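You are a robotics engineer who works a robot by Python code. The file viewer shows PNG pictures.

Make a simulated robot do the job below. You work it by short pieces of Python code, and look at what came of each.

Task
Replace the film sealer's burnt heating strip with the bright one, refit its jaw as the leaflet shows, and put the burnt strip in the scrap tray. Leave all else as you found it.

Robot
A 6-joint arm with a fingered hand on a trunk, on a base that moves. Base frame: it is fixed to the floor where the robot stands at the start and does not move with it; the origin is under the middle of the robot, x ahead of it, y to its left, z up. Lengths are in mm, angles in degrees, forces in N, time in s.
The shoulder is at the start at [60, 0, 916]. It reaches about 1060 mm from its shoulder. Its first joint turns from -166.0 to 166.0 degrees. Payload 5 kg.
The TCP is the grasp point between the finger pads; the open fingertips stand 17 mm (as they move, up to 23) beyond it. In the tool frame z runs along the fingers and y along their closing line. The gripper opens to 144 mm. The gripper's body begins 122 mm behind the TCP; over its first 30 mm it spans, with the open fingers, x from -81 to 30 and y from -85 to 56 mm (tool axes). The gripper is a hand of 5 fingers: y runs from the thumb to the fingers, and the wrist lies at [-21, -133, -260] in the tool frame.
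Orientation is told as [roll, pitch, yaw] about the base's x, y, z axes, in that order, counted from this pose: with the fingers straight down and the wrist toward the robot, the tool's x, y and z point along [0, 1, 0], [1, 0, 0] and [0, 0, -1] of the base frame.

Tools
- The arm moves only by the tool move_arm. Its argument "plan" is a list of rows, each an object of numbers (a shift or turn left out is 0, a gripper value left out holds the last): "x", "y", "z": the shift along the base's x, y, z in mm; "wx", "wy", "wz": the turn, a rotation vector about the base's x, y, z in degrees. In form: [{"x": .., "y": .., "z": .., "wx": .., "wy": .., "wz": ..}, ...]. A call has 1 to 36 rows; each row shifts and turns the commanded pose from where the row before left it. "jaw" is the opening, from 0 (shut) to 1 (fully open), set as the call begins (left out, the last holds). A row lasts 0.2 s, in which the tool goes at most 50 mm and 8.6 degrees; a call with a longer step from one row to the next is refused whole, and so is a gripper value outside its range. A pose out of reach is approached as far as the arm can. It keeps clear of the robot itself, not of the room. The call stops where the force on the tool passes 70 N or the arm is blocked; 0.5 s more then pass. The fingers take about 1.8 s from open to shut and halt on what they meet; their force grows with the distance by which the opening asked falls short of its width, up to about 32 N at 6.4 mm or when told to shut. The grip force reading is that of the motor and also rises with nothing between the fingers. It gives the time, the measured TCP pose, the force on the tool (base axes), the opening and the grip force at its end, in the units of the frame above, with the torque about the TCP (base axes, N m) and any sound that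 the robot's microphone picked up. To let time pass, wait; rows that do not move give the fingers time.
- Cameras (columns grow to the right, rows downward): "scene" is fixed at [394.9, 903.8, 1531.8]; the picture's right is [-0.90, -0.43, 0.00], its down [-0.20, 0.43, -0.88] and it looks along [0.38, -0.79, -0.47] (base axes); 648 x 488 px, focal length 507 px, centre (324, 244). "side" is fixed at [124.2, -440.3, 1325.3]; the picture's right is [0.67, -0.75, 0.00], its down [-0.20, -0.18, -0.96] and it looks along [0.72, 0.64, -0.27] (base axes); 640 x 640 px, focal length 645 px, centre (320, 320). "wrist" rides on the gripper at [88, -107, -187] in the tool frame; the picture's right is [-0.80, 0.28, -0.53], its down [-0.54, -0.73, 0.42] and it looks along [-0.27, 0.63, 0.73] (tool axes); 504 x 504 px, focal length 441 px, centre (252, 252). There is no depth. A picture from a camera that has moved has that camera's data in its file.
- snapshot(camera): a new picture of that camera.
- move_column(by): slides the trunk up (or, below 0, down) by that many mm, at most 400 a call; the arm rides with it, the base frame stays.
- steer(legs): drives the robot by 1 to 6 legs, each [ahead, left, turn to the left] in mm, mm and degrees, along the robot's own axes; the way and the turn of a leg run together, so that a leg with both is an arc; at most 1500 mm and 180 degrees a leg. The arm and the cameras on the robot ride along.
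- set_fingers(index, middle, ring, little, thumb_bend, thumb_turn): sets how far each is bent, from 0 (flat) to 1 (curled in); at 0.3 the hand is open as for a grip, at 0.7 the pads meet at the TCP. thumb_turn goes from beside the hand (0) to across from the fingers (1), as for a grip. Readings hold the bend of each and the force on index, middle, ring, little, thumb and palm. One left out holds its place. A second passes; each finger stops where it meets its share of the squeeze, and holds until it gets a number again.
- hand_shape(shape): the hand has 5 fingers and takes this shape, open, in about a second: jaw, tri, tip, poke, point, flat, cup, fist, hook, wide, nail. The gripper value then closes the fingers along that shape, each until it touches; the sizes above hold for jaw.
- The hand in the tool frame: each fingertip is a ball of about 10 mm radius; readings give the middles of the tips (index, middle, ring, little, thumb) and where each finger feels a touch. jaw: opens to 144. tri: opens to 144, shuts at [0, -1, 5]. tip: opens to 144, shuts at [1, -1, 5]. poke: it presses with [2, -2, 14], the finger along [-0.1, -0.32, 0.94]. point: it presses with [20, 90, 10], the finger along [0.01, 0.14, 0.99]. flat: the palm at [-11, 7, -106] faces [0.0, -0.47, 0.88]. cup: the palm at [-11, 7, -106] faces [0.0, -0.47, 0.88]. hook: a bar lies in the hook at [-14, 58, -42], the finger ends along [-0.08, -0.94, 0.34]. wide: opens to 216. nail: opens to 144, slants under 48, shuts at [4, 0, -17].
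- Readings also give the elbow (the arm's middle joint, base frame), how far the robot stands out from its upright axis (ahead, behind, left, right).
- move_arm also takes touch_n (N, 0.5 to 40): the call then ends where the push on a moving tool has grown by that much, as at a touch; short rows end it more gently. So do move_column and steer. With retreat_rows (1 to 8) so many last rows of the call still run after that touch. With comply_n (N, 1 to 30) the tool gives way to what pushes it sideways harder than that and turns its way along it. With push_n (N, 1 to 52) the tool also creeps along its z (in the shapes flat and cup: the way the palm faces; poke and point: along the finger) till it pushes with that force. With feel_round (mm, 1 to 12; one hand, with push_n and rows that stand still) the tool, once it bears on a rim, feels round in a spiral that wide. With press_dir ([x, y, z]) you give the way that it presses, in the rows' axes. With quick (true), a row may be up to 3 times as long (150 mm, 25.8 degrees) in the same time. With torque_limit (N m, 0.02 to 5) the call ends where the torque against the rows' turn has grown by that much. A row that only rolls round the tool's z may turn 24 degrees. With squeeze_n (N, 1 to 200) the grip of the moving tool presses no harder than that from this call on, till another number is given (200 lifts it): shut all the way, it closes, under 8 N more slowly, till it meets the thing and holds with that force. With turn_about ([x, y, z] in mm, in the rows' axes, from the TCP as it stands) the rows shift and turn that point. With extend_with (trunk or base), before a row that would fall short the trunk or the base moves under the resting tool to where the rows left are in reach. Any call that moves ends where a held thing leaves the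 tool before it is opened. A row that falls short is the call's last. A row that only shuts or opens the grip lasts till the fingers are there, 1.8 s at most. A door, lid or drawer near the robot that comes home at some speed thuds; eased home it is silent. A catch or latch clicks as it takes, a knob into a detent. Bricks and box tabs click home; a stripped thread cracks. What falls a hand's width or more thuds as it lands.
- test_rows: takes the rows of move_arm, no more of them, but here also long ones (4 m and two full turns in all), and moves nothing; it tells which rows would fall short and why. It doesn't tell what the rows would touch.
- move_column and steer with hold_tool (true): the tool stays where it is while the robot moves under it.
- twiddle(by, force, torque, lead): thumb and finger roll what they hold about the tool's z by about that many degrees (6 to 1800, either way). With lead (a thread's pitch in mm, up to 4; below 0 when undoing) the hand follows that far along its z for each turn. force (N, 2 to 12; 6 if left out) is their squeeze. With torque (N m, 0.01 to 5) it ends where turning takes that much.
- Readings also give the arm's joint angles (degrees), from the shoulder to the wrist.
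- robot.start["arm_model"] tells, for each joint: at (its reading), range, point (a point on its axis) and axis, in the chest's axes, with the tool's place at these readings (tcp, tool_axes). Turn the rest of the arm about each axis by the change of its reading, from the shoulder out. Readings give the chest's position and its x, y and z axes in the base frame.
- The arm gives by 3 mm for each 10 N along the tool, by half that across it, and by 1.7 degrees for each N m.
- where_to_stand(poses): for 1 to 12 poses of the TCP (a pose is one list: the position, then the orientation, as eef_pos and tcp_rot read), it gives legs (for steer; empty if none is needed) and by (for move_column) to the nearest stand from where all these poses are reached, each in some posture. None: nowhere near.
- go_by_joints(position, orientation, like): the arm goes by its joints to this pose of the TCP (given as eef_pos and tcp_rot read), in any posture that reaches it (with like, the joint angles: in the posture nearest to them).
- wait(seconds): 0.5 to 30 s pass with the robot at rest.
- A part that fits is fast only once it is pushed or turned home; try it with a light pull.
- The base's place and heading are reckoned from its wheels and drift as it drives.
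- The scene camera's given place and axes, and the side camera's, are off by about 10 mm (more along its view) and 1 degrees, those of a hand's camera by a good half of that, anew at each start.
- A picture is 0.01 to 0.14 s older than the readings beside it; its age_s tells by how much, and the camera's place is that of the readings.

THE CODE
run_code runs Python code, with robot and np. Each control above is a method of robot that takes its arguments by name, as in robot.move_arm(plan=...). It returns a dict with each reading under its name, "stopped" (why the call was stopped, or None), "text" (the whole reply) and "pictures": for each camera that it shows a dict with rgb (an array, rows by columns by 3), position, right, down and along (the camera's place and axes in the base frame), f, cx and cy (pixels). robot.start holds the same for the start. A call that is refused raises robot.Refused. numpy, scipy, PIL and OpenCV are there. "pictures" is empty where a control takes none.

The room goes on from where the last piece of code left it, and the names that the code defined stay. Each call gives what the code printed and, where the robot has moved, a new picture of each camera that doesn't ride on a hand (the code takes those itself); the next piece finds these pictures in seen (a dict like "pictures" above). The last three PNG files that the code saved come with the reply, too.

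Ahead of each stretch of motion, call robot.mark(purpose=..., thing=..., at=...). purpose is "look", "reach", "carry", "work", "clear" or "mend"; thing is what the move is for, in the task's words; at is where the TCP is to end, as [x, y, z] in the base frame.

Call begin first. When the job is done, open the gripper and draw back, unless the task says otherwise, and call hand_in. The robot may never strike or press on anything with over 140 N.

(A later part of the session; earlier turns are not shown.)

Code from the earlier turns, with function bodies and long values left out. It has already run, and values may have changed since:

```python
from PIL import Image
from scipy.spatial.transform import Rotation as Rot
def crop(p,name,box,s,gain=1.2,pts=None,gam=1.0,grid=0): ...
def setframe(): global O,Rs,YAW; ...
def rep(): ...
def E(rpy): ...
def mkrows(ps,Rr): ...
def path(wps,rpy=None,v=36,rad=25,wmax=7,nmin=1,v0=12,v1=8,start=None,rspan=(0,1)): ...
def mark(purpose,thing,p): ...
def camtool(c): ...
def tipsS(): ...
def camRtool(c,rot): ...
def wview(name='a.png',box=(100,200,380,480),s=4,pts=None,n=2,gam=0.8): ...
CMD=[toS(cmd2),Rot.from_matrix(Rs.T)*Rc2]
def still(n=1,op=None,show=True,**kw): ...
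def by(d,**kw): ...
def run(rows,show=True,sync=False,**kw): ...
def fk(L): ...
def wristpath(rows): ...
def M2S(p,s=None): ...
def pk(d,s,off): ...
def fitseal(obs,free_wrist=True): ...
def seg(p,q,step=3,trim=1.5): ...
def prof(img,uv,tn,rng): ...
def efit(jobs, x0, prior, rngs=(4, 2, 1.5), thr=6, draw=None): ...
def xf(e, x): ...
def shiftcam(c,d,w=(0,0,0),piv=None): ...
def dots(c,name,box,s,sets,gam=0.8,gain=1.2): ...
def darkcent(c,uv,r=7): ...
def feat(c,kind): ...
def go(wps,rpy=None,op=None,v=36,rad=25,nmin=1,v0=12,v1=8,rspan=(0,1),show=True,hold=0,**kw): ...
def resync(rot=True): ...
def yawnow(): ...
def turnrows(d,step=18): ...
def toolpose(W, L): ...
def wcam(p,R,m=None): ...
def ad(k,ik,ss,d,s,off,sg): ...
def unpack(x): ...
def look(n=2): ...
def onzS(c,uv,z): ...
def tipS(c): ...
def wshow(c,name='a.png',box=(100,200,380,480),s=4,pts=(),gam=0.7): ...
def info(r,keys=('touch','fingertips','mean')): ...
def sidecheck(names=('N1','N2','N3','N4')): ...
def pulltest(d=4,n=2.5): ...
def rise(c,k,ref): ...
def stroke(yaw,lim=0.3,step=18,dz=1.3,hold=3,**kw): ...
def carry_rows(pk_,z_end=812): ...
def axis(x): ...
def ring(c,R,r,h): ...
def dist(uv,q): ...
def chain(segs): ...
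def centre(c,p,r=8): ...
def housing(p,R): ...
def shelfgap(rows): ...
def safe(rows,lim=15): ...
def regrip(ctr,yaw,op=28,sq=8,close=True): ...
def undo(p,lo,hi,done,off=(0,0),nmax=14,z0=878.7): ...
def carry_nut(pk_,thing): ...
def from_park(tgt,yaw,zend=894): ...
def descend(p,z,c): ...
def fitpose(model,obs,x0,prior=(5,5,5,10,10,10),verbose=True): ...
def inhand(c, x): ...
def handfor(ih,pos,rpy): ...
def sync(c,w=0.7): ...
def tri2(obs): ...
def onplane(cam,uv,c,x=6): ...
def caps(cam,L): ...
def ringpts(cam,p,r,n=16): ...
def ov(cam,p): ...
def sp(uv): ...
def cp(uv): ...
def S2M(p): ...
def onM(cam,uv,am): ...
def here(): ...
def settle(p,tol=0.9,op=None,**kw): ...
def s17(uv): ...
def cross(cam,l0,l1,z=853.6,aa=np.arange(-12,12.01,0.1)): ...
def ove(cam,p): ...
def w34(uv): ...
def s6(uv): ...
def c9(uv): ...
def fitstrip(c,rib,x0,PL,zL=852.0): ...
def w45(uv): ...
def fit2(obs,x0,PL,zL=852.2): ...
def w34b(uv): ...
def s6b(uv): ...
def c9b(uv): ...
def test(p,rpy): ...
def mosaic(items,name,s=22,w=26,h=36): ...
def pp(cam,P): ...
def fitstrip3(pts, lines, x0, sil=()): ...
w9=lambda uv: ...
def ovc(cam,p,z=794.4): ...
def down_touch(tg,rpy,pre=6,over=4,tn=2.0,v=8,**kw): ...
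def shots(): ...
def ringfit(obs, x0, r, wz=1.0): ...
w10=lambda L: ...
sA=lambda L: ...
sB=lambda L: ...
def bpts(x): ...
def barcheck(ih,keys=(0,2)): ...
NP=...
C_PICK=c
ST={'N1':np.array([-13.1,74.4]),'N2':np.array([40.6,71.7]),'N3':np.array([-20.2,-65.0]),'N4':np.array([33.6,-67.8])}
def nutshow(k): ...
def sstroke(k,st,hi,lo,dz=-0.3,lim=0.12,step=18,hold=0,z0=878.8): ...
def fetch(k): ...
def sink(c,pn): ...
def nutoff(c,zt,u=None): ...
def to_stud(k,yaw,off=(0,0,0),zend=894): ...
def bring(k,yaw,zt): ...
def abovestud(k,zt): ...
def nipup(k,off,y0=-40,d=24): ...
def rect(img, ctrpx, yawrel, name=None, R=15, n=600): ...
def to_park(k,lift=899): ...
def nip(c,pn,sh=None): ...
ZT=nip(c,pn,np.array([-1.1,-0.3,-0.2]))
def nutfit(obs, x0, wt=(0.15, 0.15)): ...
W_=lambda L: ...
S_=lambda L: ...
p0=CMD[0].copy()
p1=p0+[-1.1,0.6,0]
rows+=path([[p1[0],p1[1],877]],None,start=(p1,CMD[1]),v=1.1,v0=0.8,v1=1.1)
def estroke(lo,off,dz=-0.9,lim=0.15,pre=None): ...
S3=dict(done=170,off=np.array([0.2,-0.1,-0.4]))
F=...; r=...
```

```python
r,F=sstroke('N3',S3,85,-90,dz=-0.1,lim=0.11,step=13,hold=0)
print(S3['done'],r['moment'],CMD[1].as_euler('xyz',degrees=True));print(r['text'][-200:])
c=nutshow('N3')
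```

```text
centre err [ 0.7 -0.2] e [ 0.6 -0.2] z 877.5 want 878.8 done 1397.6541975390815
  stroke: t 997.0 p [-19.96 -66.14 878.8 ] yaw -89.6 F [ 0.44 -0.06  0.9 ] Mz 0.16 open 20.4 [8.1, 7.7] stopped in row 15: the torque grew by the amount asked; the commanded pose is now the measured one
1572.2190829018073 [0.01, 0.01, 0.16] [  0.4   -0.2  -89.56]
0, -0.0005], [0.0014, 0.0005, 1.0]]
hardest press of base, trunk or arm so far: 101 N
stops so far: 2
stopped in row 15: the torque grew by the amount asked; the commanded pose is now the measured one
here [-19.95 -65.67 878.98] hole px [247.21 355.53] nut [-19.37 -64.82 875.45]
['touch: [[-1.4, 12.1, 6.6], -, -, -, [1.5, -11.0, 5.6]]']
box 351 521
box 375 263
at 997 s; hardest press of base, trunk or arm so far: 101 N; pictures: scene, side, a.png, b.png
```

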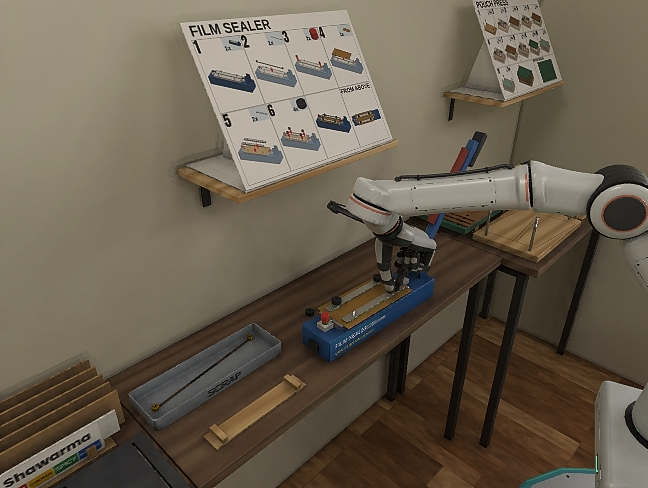

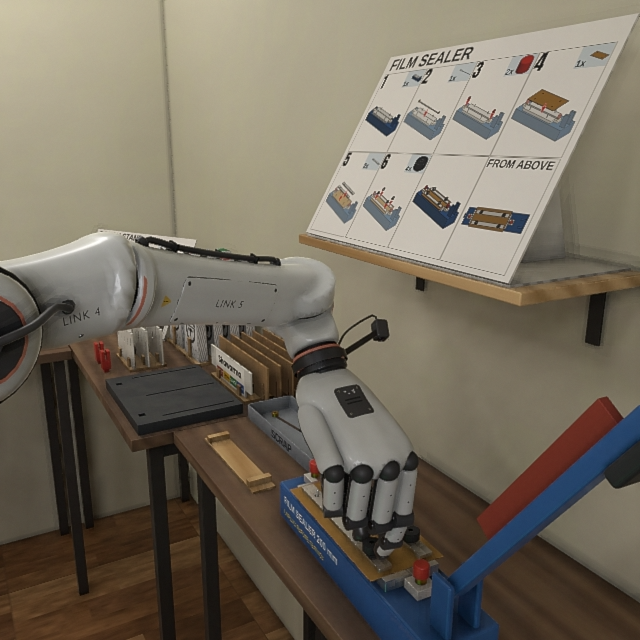

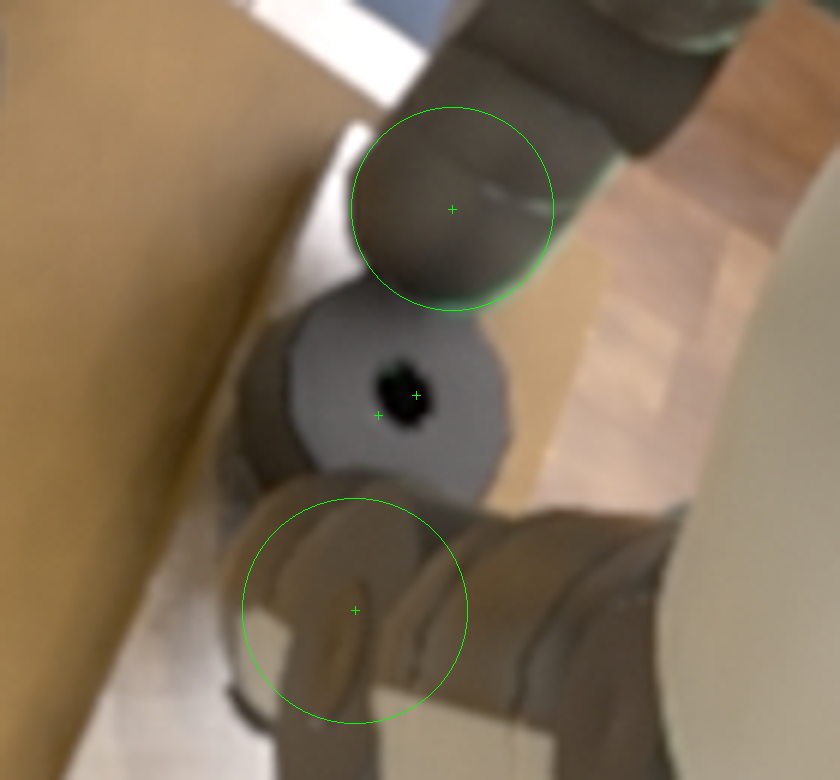

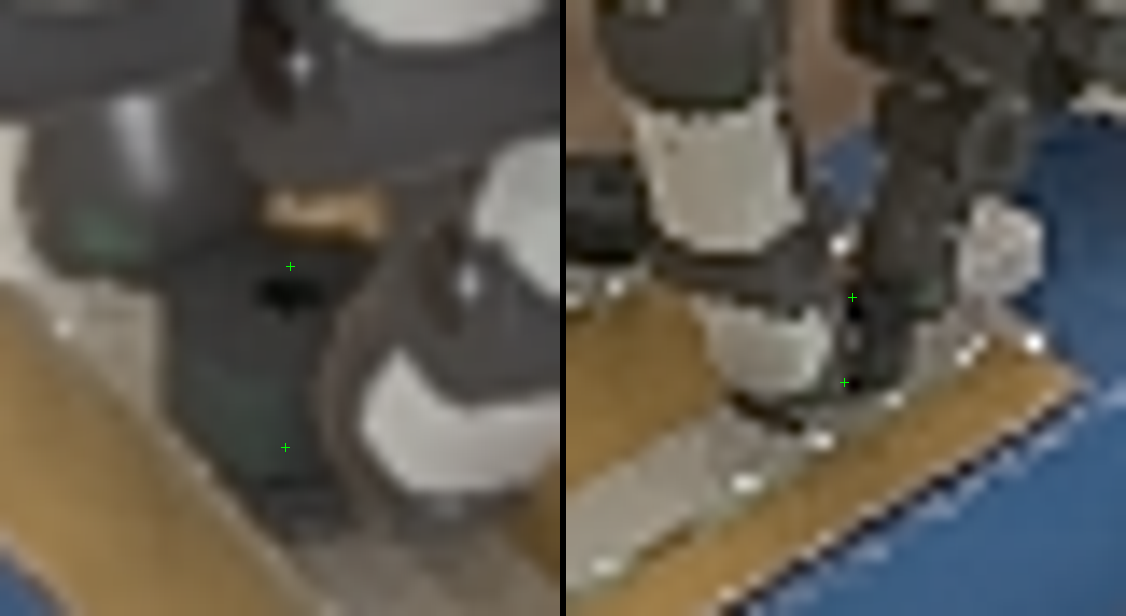

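```python
NP['N1']=np.array([129.2,70.0,794.7]);BIAS=np.array([0.4,-0.5,0])
rows=to_park('N1');print(len(rows),shelfgap(rows).round(0))
c,pn=fetch('N1')
```

```text
24 [63. 63. 62. 61. 63. 71. 79. 85. 91. 94. 93. 87. 81. 73. 64. 49. 33. 23. 30. 40. 48. 55. 60. 62.]
t 1003.0 S [128.7   68.89 815.9 ] rpy [ 0.    0.2  -0.36] F [-0.    0.32 -1.2 ] M [-0.04 -0.04 -0.01] open 33.0 grip 0.1 ff [0.0, 0.1, 0.0, 0.0, 0.0, 0.1] STOP: None
   cmd [129.48  69.65 815.  ] [ 0.  0. -0.]
[128.98  69.33 815.74] nut at [129.84  68.9  794.7 ] tcp-nut [-0.59  0.87 20.89]
at 1003 s; hardest press of base, trunk or arm so far: 101 N; pictures: scene, side, a.png
```

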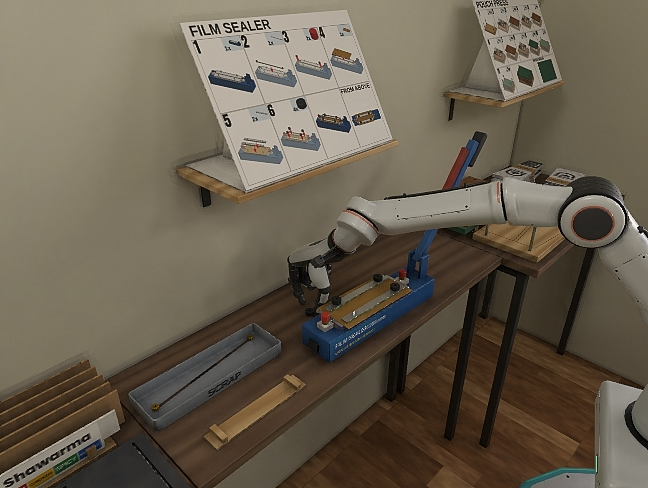

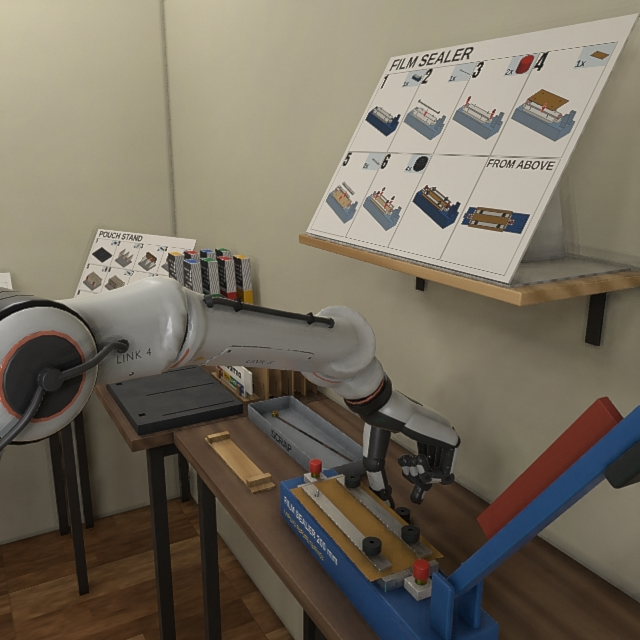

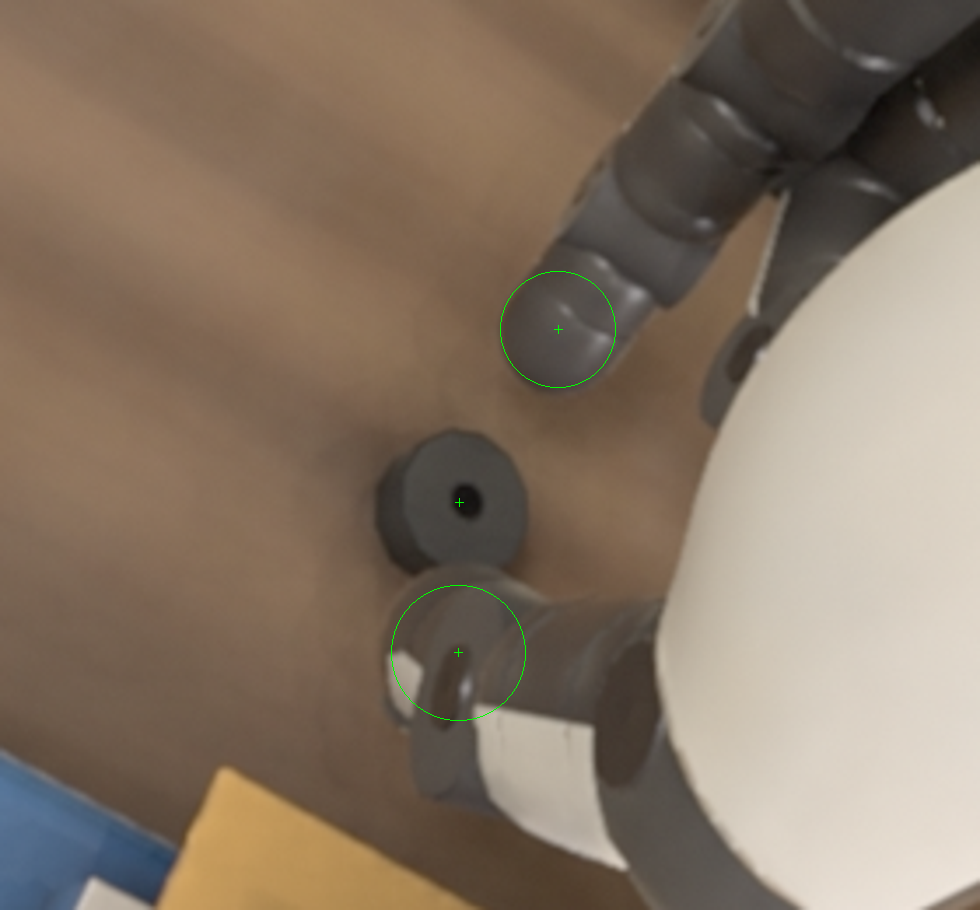

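```python
r=go([[130.2,68.8,808],[130.2,68.8,798.8]],v=5,v0=4,v1=2,rad=2,touch_n=2)
c=look(2);t,e=centre(c,pn);d=t-pn;print(here(),'tcp-nut',d)
if np.abs(d[:2]).max()<1.6 and here()[2]<799.8: ZT=nip(c,pn)
else: wshow(c,'a.png',(100,220,380,480),3.5,pts=[pn])
```

```text
t 1004.3 S [128.64  69.08 798.9 ] rpy [ 0.    0.2  -0.36] F [-0.48  0.15  0.5 ] M [ 0.01 -0.01  0.02] open 33.0 grip 0.1 ff [0.1, 0.0, 0.0, 0.0, 0.0, 0.0] STOP: None
   cmd [130.2  68.8 798.8] [ 0.  0. -0.]
[129.11  69.43 798.76] tcp-nut [ 0.41 -0.36  3.93]
t 1005.8 S [128.7   69.21 798.9 ] rpy [ 0.    0.2  -0.36] F [ 0.35 -0.41  0.4 ] M [ 0.01 -0.01  0.01] open 19.0 grip 6.3 ff [4.5, 0.0, 0.1, 0.1, 4.4, 0.0] STOP: None
   cmd [130.2  68.8 798.8] [ 0.  0. -0.]
hole px [245.27 359.61] [129.6   69.88 798.68] [126.83  70.62 794.7 ] top below tcp 4.09011885941004
['touch: [[0.8, 8.9, 5.7], -, -, -, [0.1, -13.1, 5.9]]']
at 1006 s; hardest press of base, trunk or arm so far: 101 N; pictures: scene, side, a.png
```

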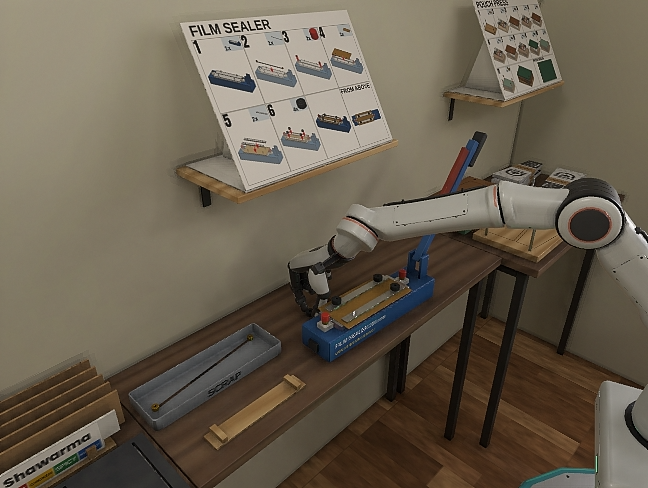

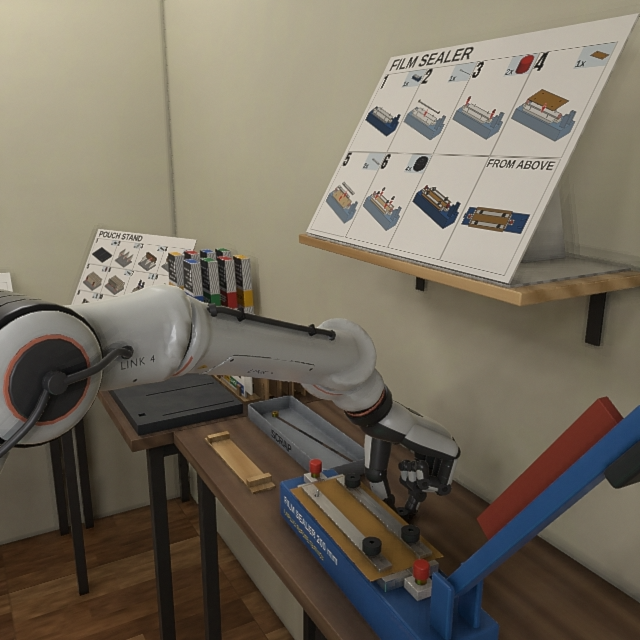

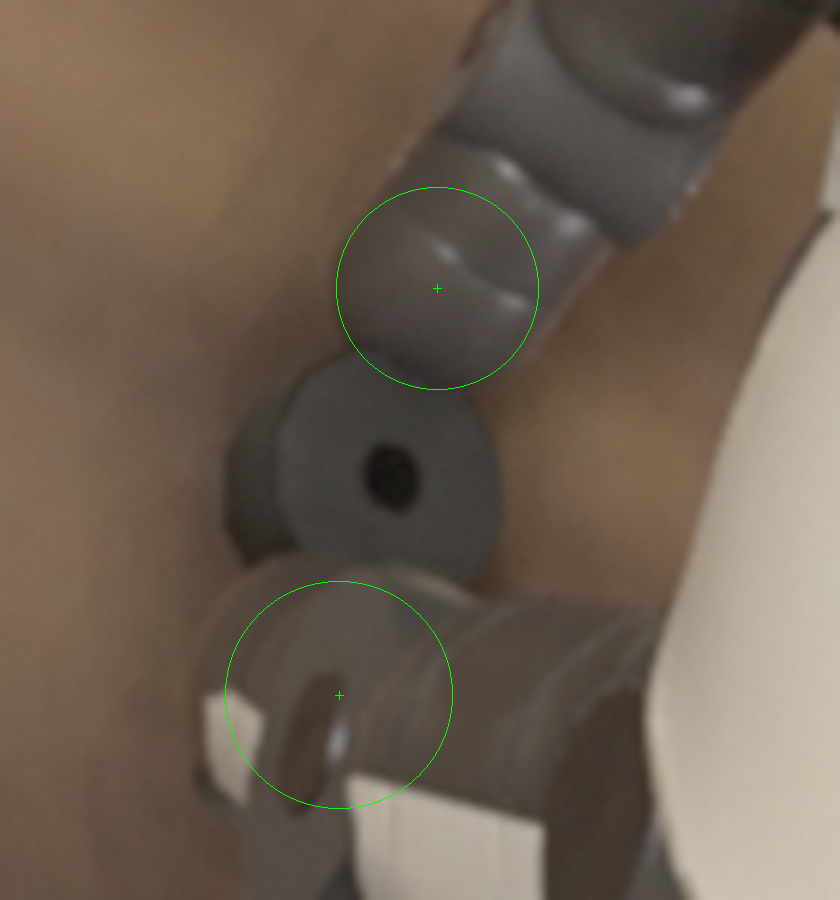

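```python
c,nt,off=bring('N1',77,ZT)
```

```text
off [-2.7   0.67 -4.1 ]
19 [69. 62. 53. 42. 30. 24. 32. 41. 47. 52. 55. 55. 53. 49. 45. 43. 39. 36. 36.]
t 1010.1 S [-11.82  76.95 893.4 ] rpy [ 0.2   0.   76.64] F [-0.63 -0.    0.1 ] M [-0.02 -0.02  0.01] open 16.8 grip 8.2 ff [6.9, 0.1, 0.0, 0.0, 6.7, 0.1] STOP: None
   cmd [-11.68  76.68 894.  ] [ 0.  0. 77.]
['touch: [[2.2, 8.0, 6.6], -, -, -, [0.5, -12.7, 5.8]]']
px [244.69 360.09] off [-3.09  0.89 -4.1 ] nut [-13.39  74.57 889.82] err [-0.29  0.17] cam-only [-13.36  74.98 890.34]
box 297 463
box 333 286
at 1010 s; hardest press of base, trunk or arm so far: 101 N; pictures: scene, side, a.png, b.png
```

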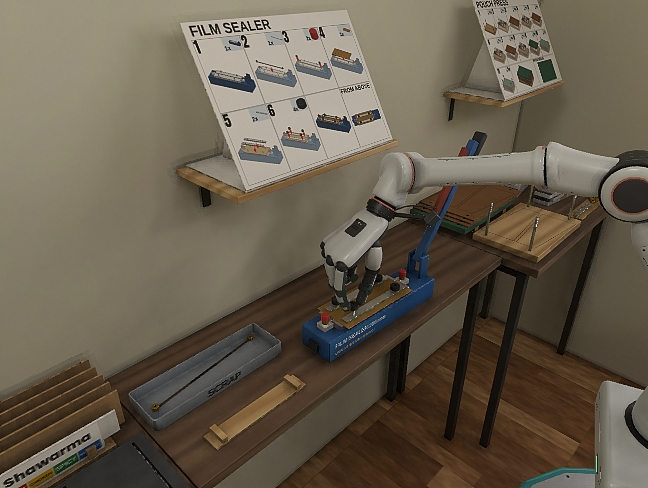

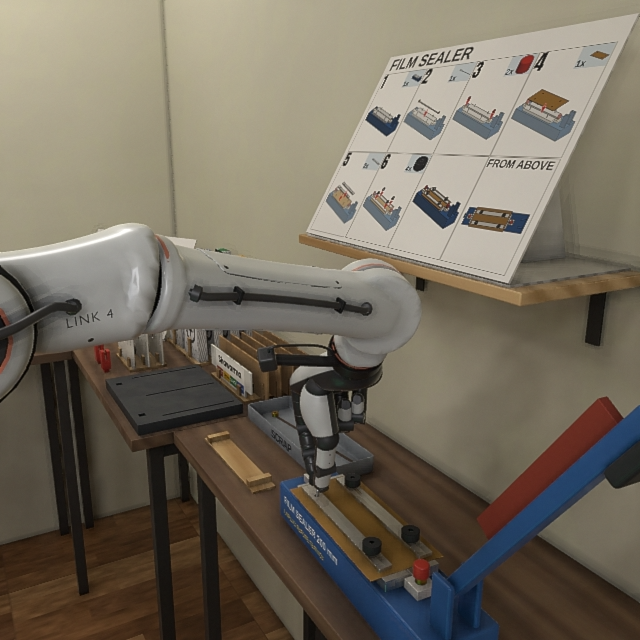

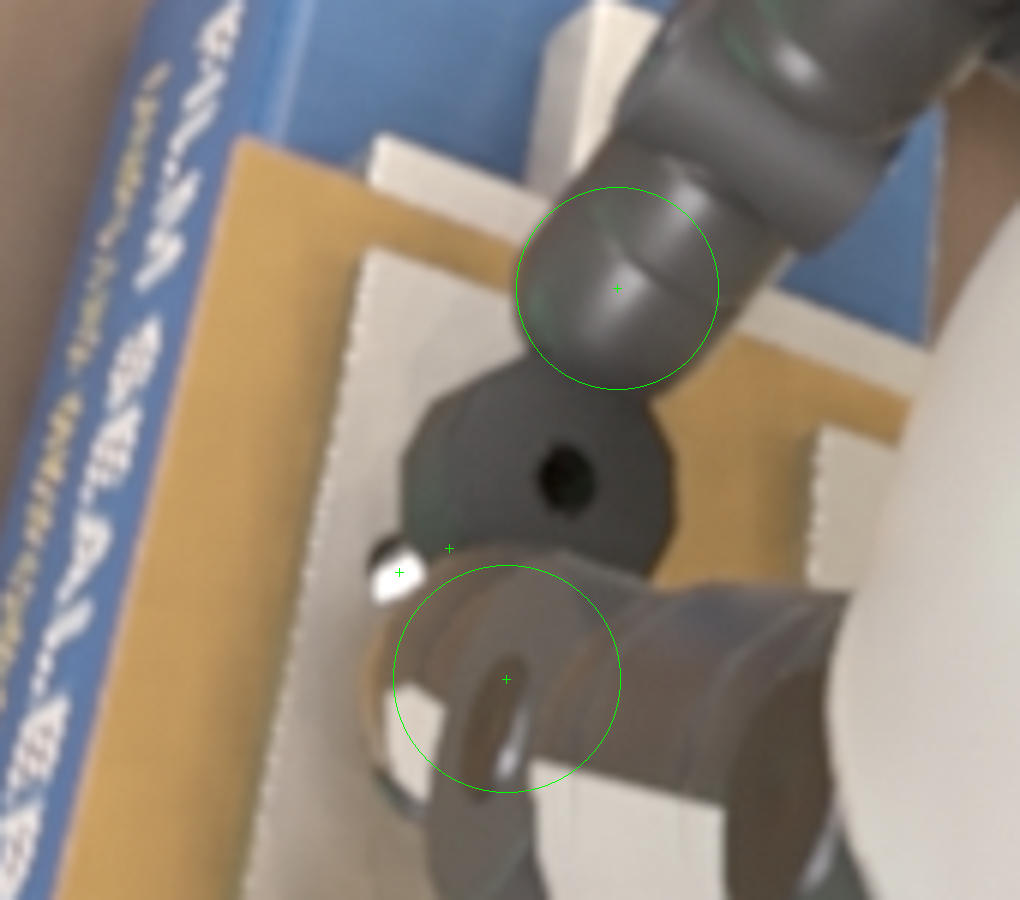

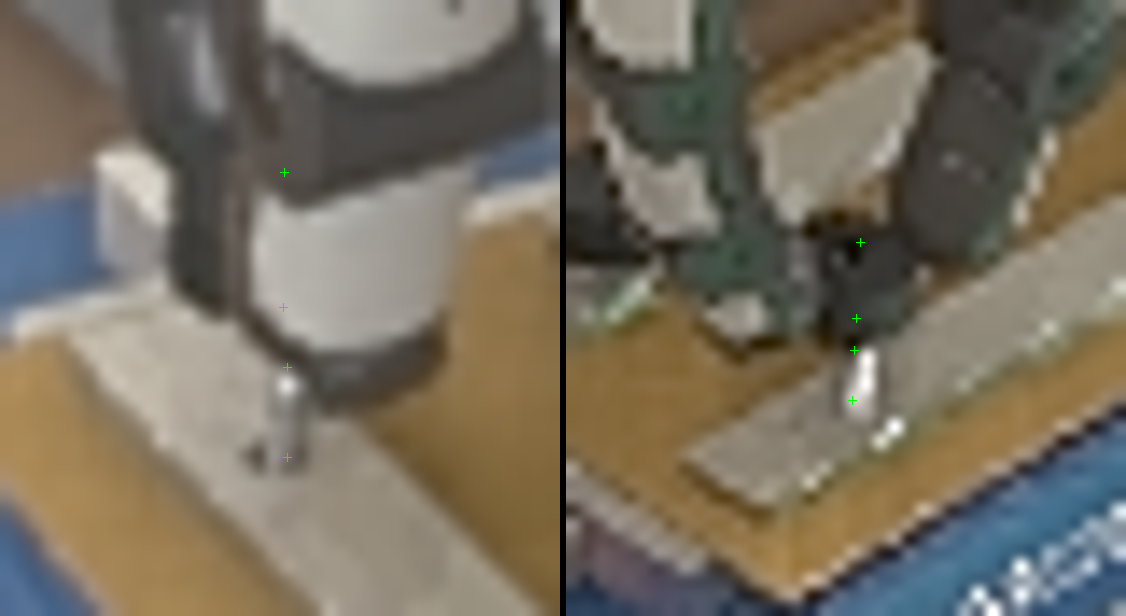

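```python
c=look(5);crop(c,'a.png',(205,325,280,385),13,gam=0.5)
g=np.asarray(c['rgb'],float)[325:385,205:280];Image.fromarray(np.clip((g-20)*4.5,0,255).astype(np.uint8)).resize((975,780),Image.BICUBIC).save('b.png')
```

```text
at 1010 s; hardest press of base, trunk or arm so far: 101 N; pictures: a.png, b.png
```

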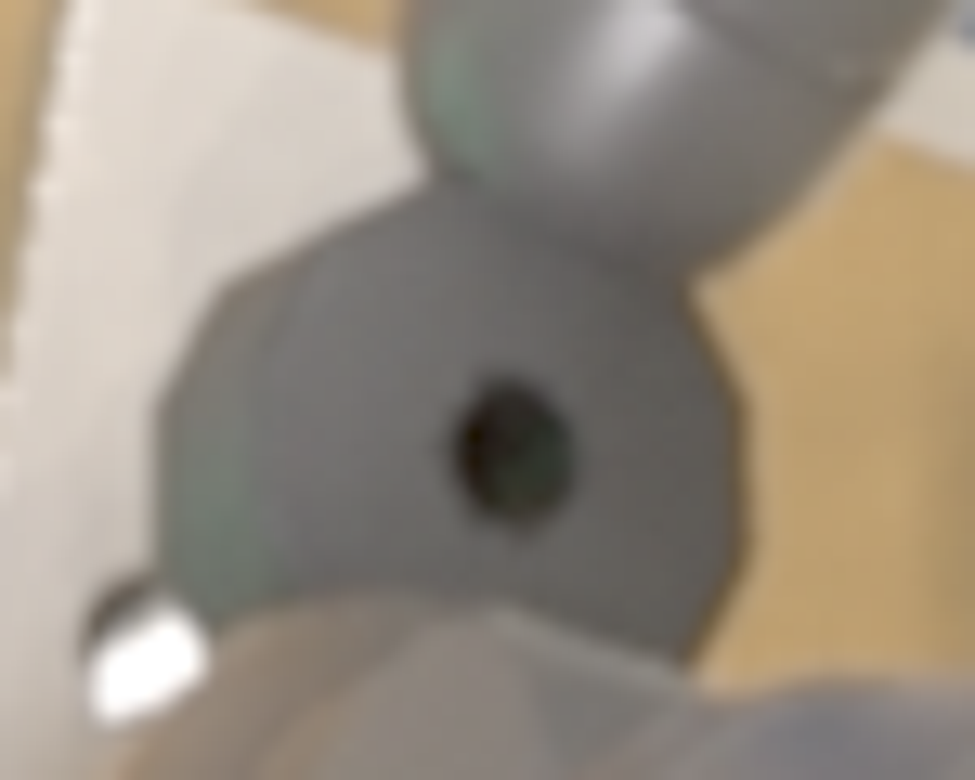

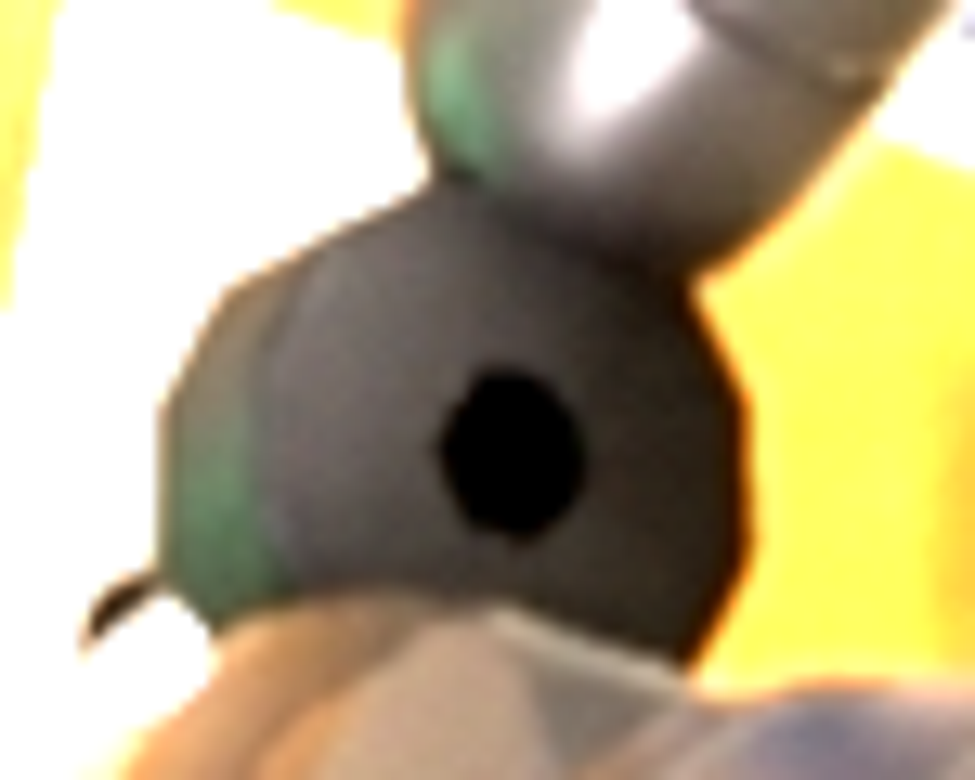

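```python
ow=[(c,'hole',W_([(513,452)]),1.5,0),(c,'top',W_([(745,410),(752,545),(693,668),(693,290),(320,243),(258,365),(258,505)]),1,10.85),(c,'bot',W_([(225,293),(162,410),(160,555)]),1,10.85)]
x=nutfit(ow,[-13.3,74.8,c['tcp'][2]-ZT,0,0],wt=(0.08,0.08))
print('stud foot by wrist',onzS(c,np.array([150+395/6,280+570/6]),859.3))
```

```text
top [-13.65  75.07 890.37] tilt [ 3.6  -3.65] bottom [-12.74  75.97 876.03] res [-0.3 -0.  -0.3  0.   0.1 -0.   0.1  0.1  0.3  0.2 -0.1 -0.1  0.3 -0.3  0. ]
stud foot by wrist [-13.62  74.53 859.3 ]
at 1010 s; hardest press of base, trunk or arm so far: 101 N; pictures: none, as the robot has not moved
```

```python
g=np.asarray(C_PICK['rgb'],float)[325:385,205:280];Image.fromarray(np.clip((g-12)*4.5,0,255).astype(np.uint8)).resize((975,780),Image.BICUBIC).save('b.png')
```

```text
at 1010 s; hardest press of base, trunk or arm so far: 101 N; pictures: b.png
```

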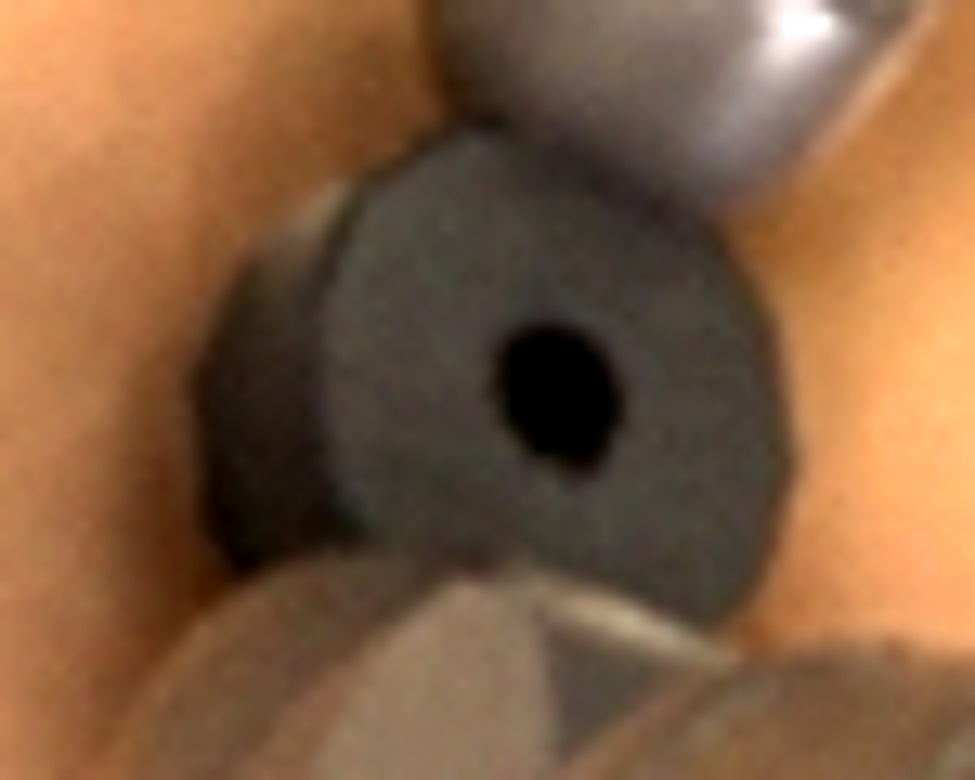

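```python
cp=C_PICK
ow0=[(cp,'hole',W_([(560,397)]),1.5,0),(cp,'top',W_([(797,465),(775,322),(755,590),(318,300),(325,445),(360,190),(470,125)]),1,10.85),(cp,'bot',W_([(185,385),(200,520),(240,265)]),1,10.85)]
x0_=nutfit(ow0,[182.7,96.7,794.7,0,0],wt=(0.08,0.08))
b=E((0,0,77)).apply(E((x0_[3],x0_[4],0)).apply([0,0,-14.4]));print('bias at yaw 77',b)
```

```text
top [182.54  96.99 795.08] tilt [-0.03 -0.68] bottom [182.71  96.98 780.68] res [-0.4 -0.3  0.5  0.4  0.4 -0.1 -0.2  0.5  0.2  0.7  0.4  0.2 -0.  -0.1  0.4]
bias at yaw 77 [  0.05   0.16 -14.4 ]
at 1010 s; hardest press of base, trunk or arm so far: 101 N; pictures: none, as the robot has not moved
```

```python
R1=Rot.from_rotvec([-3,3,0],degrees=True)*CMD[1];q=CMD[0]+[0.3,-0.4,0]
r=go([[q[0],q[1],889.3]],R1.as_euler('xyz',degrees=True),v=2,v0=2,v1=1.2,nmin=4,touch_n=2.5)
c,nt,off=abovestud('N1',ZT)
g=np.asarray(c['rgb'],float)[325:385,205:280];Image.fromarray(np.clip((g-20)*4.5,0,255).astype(np.uint8)).resize((975,780),Image.BICUBIC).save('c.png')
```

```text
t 1011.4 S [-10.69  77.66 889.4 ] rpy [ 2.5   3.6  76.64] F [0.72 0.67 0.7 ] M [ 0.02  0.01 -0.01] open 16.3 grip 8.2 ff [6.9, 0.1, 0.0, 0.0, 6.7, 0.1] STOP: None
   cmd [-11.38  76.28 889.3 ] [ 2.25  3.6  77.07]
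['touch: [[1.1, 8.6, 5.7], -, -, -, [-0.5, -11.5, 6.0]]']
px [244.81 358.25] off [-2.08  1.07 -4.28] nut [-12.57  75.88 885.15] err [0.53 1.48] cam-only [-12.68  76.09 884.98]
box 297 463
box 333 286
at 1011 s; hardest press of base, trunk or arm so far: 101 N; pictures: scene, side, a.png, b.png, c.png
```

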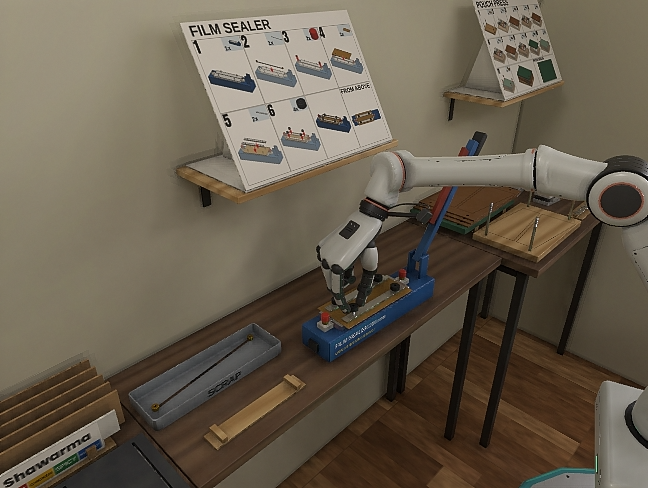

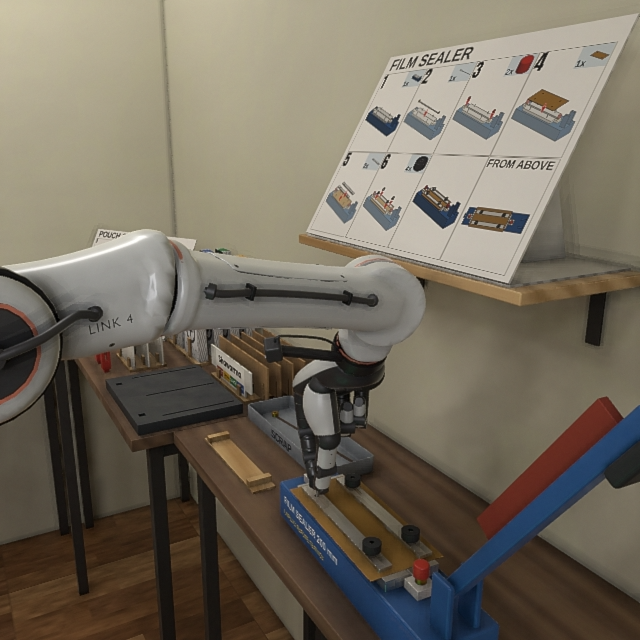

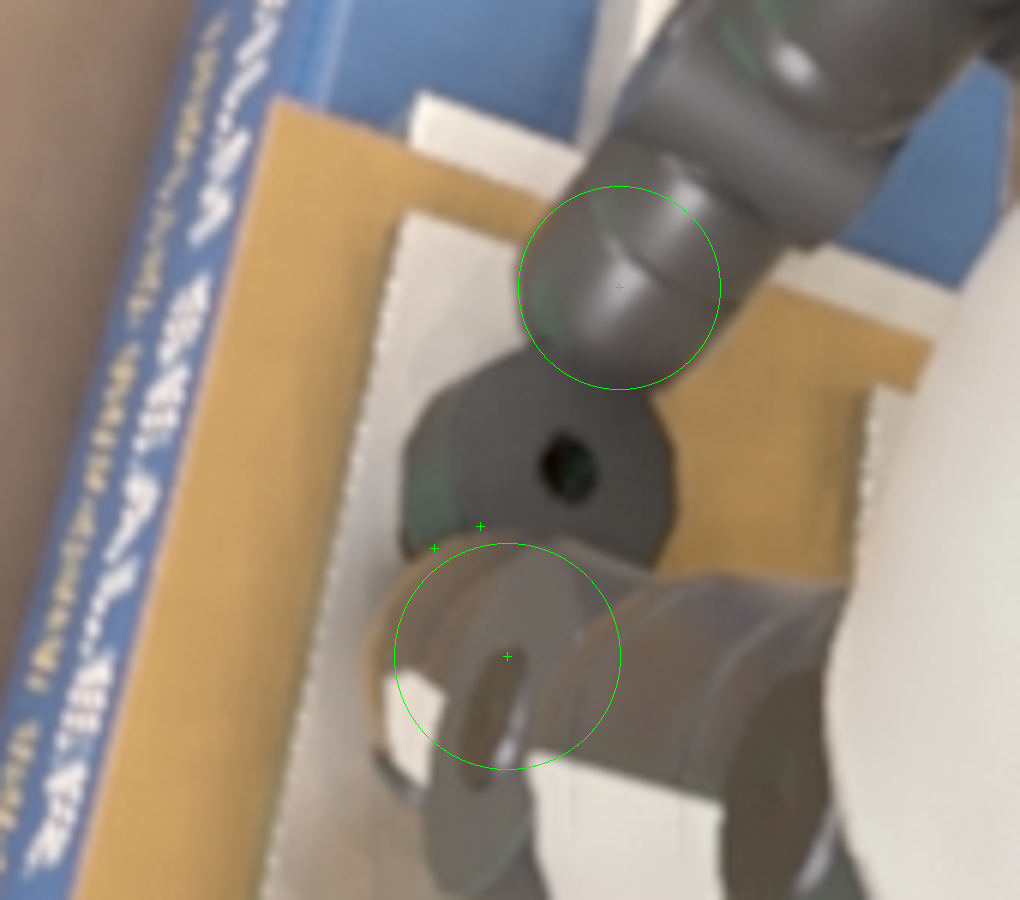

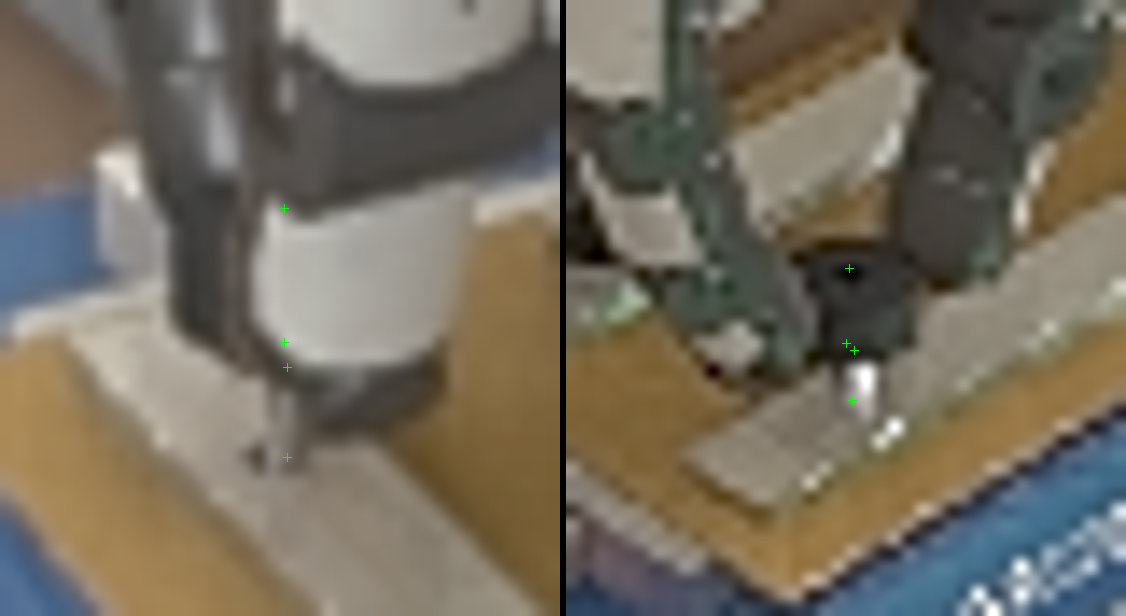

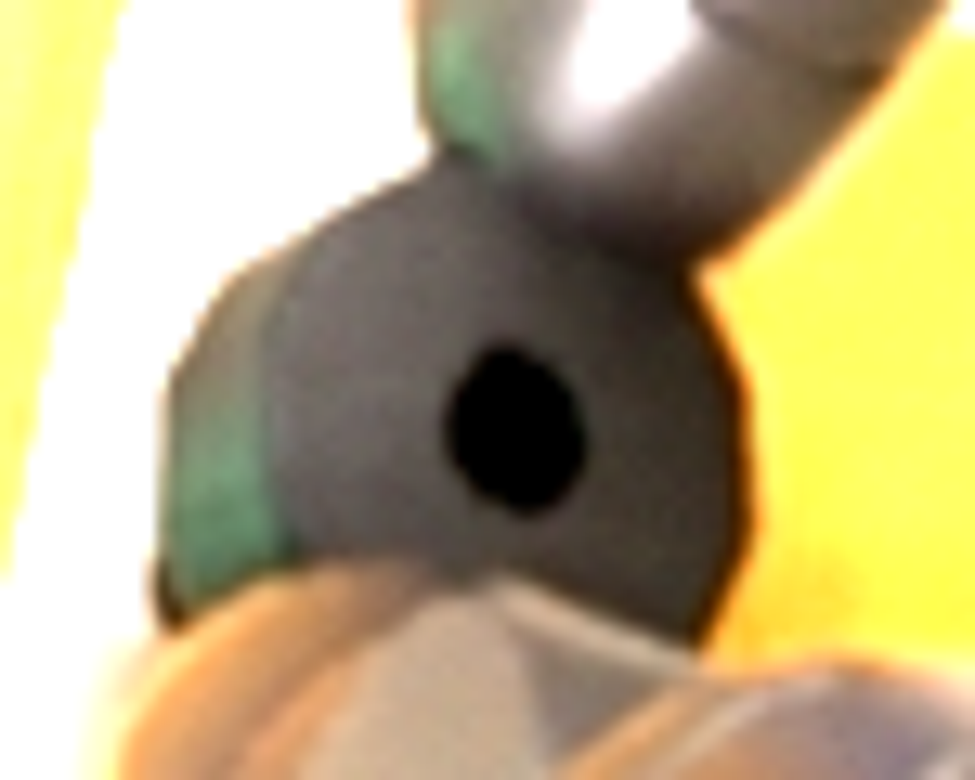

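```python
p0=CMD[0].copy();p1=p0+[-0.45,-1.1,-0.3]
rows=mkrows([p0,0.5*(p0+p1),p1,p1],[CMD[1]]*4)
rows+=path([[p1[0],p1[1],878]],None,start=(p1,CMD[1]),v=1.1,v0=0.8,v1=1.1)
r=run(safe(rows),touch_n=4)
c,nt,off=abovestud('N1',ZT)
```

```text
t 1015.1 S [-11.05  75.32 881.7 ] rpy [ 2.5   3.6  76.64] F [ 0.7 -0.5  0.3] M [ 0.02 -0.    0.01] open 17.1 grip 8.5 ff [6.7, 0.1, 0.0, 0.1, 6.9, 0.1] STOP: stopped in row 14: the force on the tool changed by as much as was asked; the commanded pose now lies on the row's line, as far along as the tool got
   cmd [-11.83  75.18 881.7 ] [ 2.25  3.6  77.07]
['touch: [[1.4, 9.3, 6.7], -, -, -, [0.3, -12.1, 6.0]]']
px [245.37 359.64] off [-2.58  0.53 -4.29] nut [-12.18  73.01 877.57] err [ 0.92 -1.39] cam-only [-11.95  73.31 877.53]
box 297 463
box 333 286
at 1015 s; hardest press of base, trunk or arm so far: 101 N; pictures: scene, side, a.png, b.png
```

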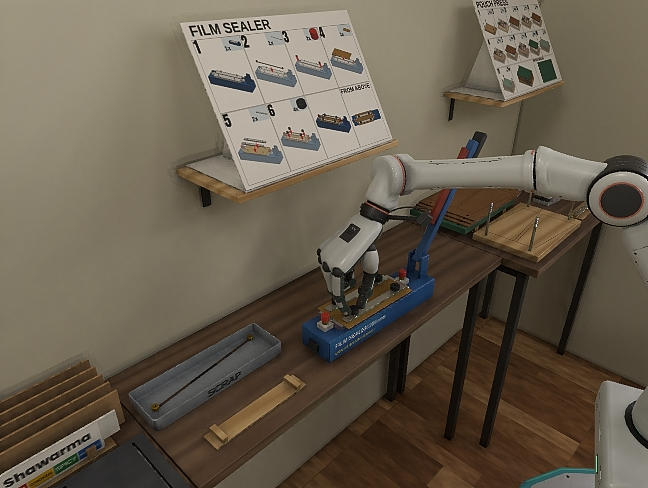

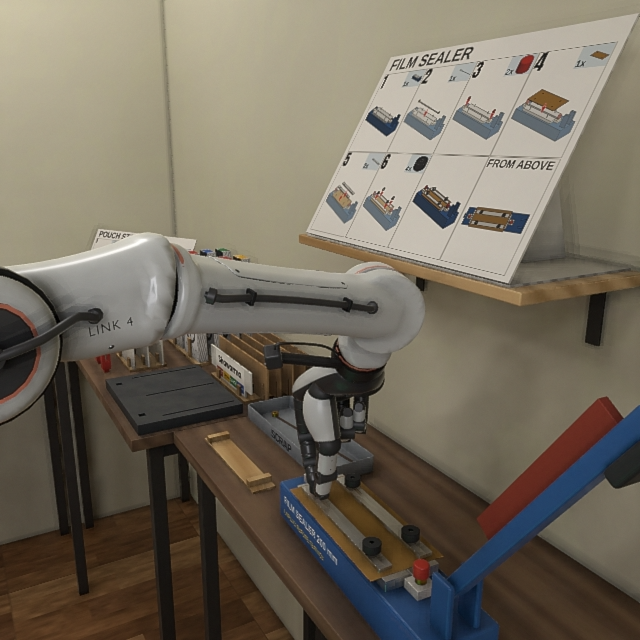

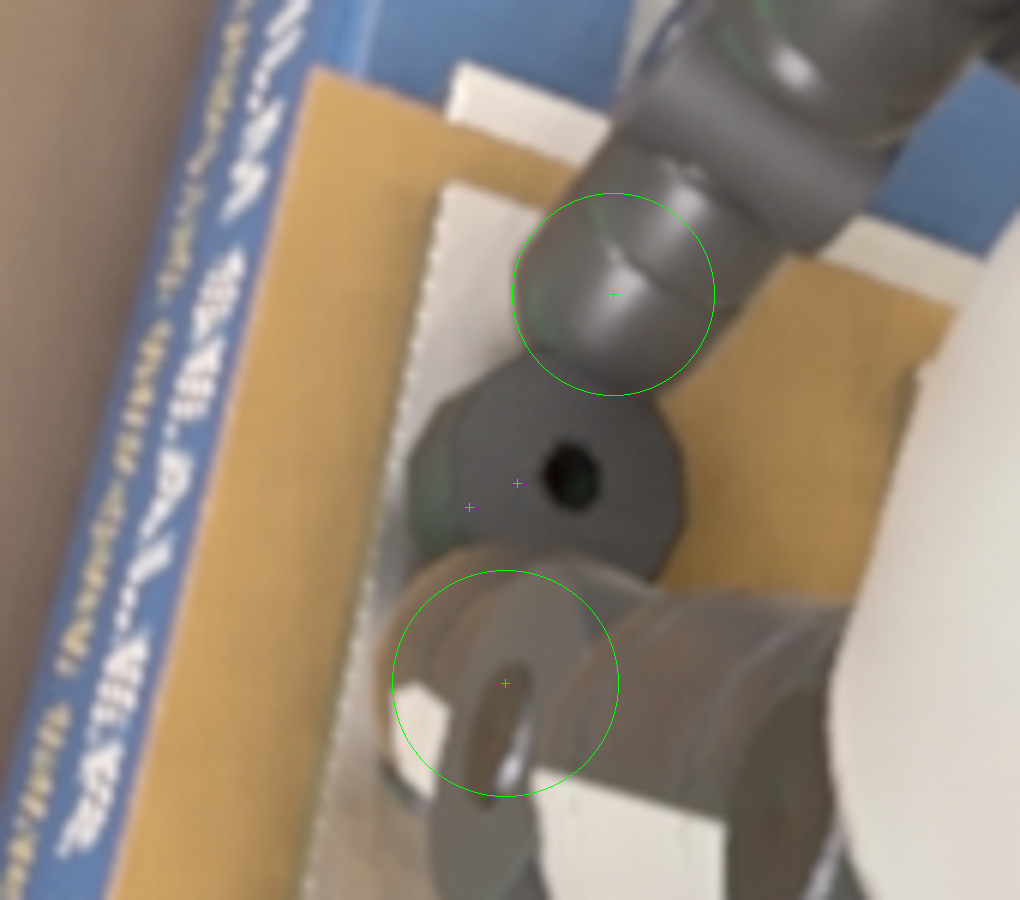

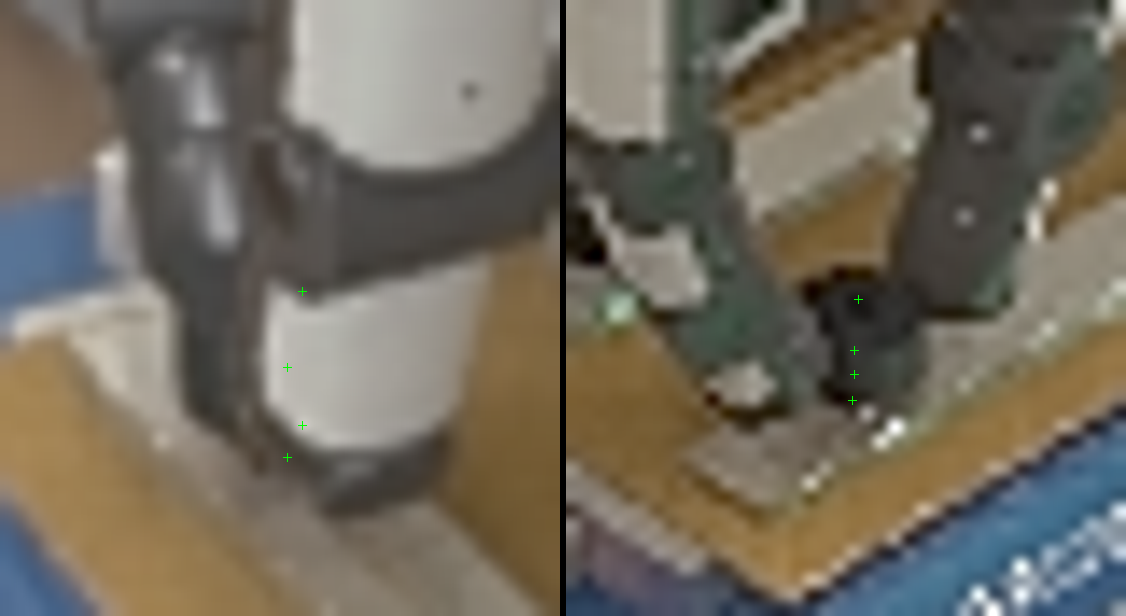

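```python
mark('work','thumb nut',[*ST['N1'],878.7])
r=estroke(-78,np.array([-2.2,0.7]),dz=-0.6,pre=np.array([0.0,0.3,-1.2]))
c=nutshow('N1')
```

```text
t 1019.7 S [-11.82  71.99 881.1 ] rpy [  2.7    3.5  -78.16] F [-0.48 -3.55  3.7 ] M [-0.05 -0.05  0.05] open 17.1 grip 8.1 ff [8.8, 0.0, 0.0, 0.0, 6.3, 0.0] STOP: None
   cmd [-13.23  71.2  879.9 ] [  2.25   3.6  -78.  ]
[-1.74 -3.08  3.08]
here [-12.07  72.68 881.06] hole px [247.03 357.92] nut [-12.34  75.18 877.32]
['touch: [[0.6, 9.7, 7.3], -, -, -, [-0.4, -12.1, 6.3]]']
box 297 465
box 333 287
at 1020 s; hardest press of base, trunk or arm so far: 101 N; pictures: scene, side, a.png, b.png
```

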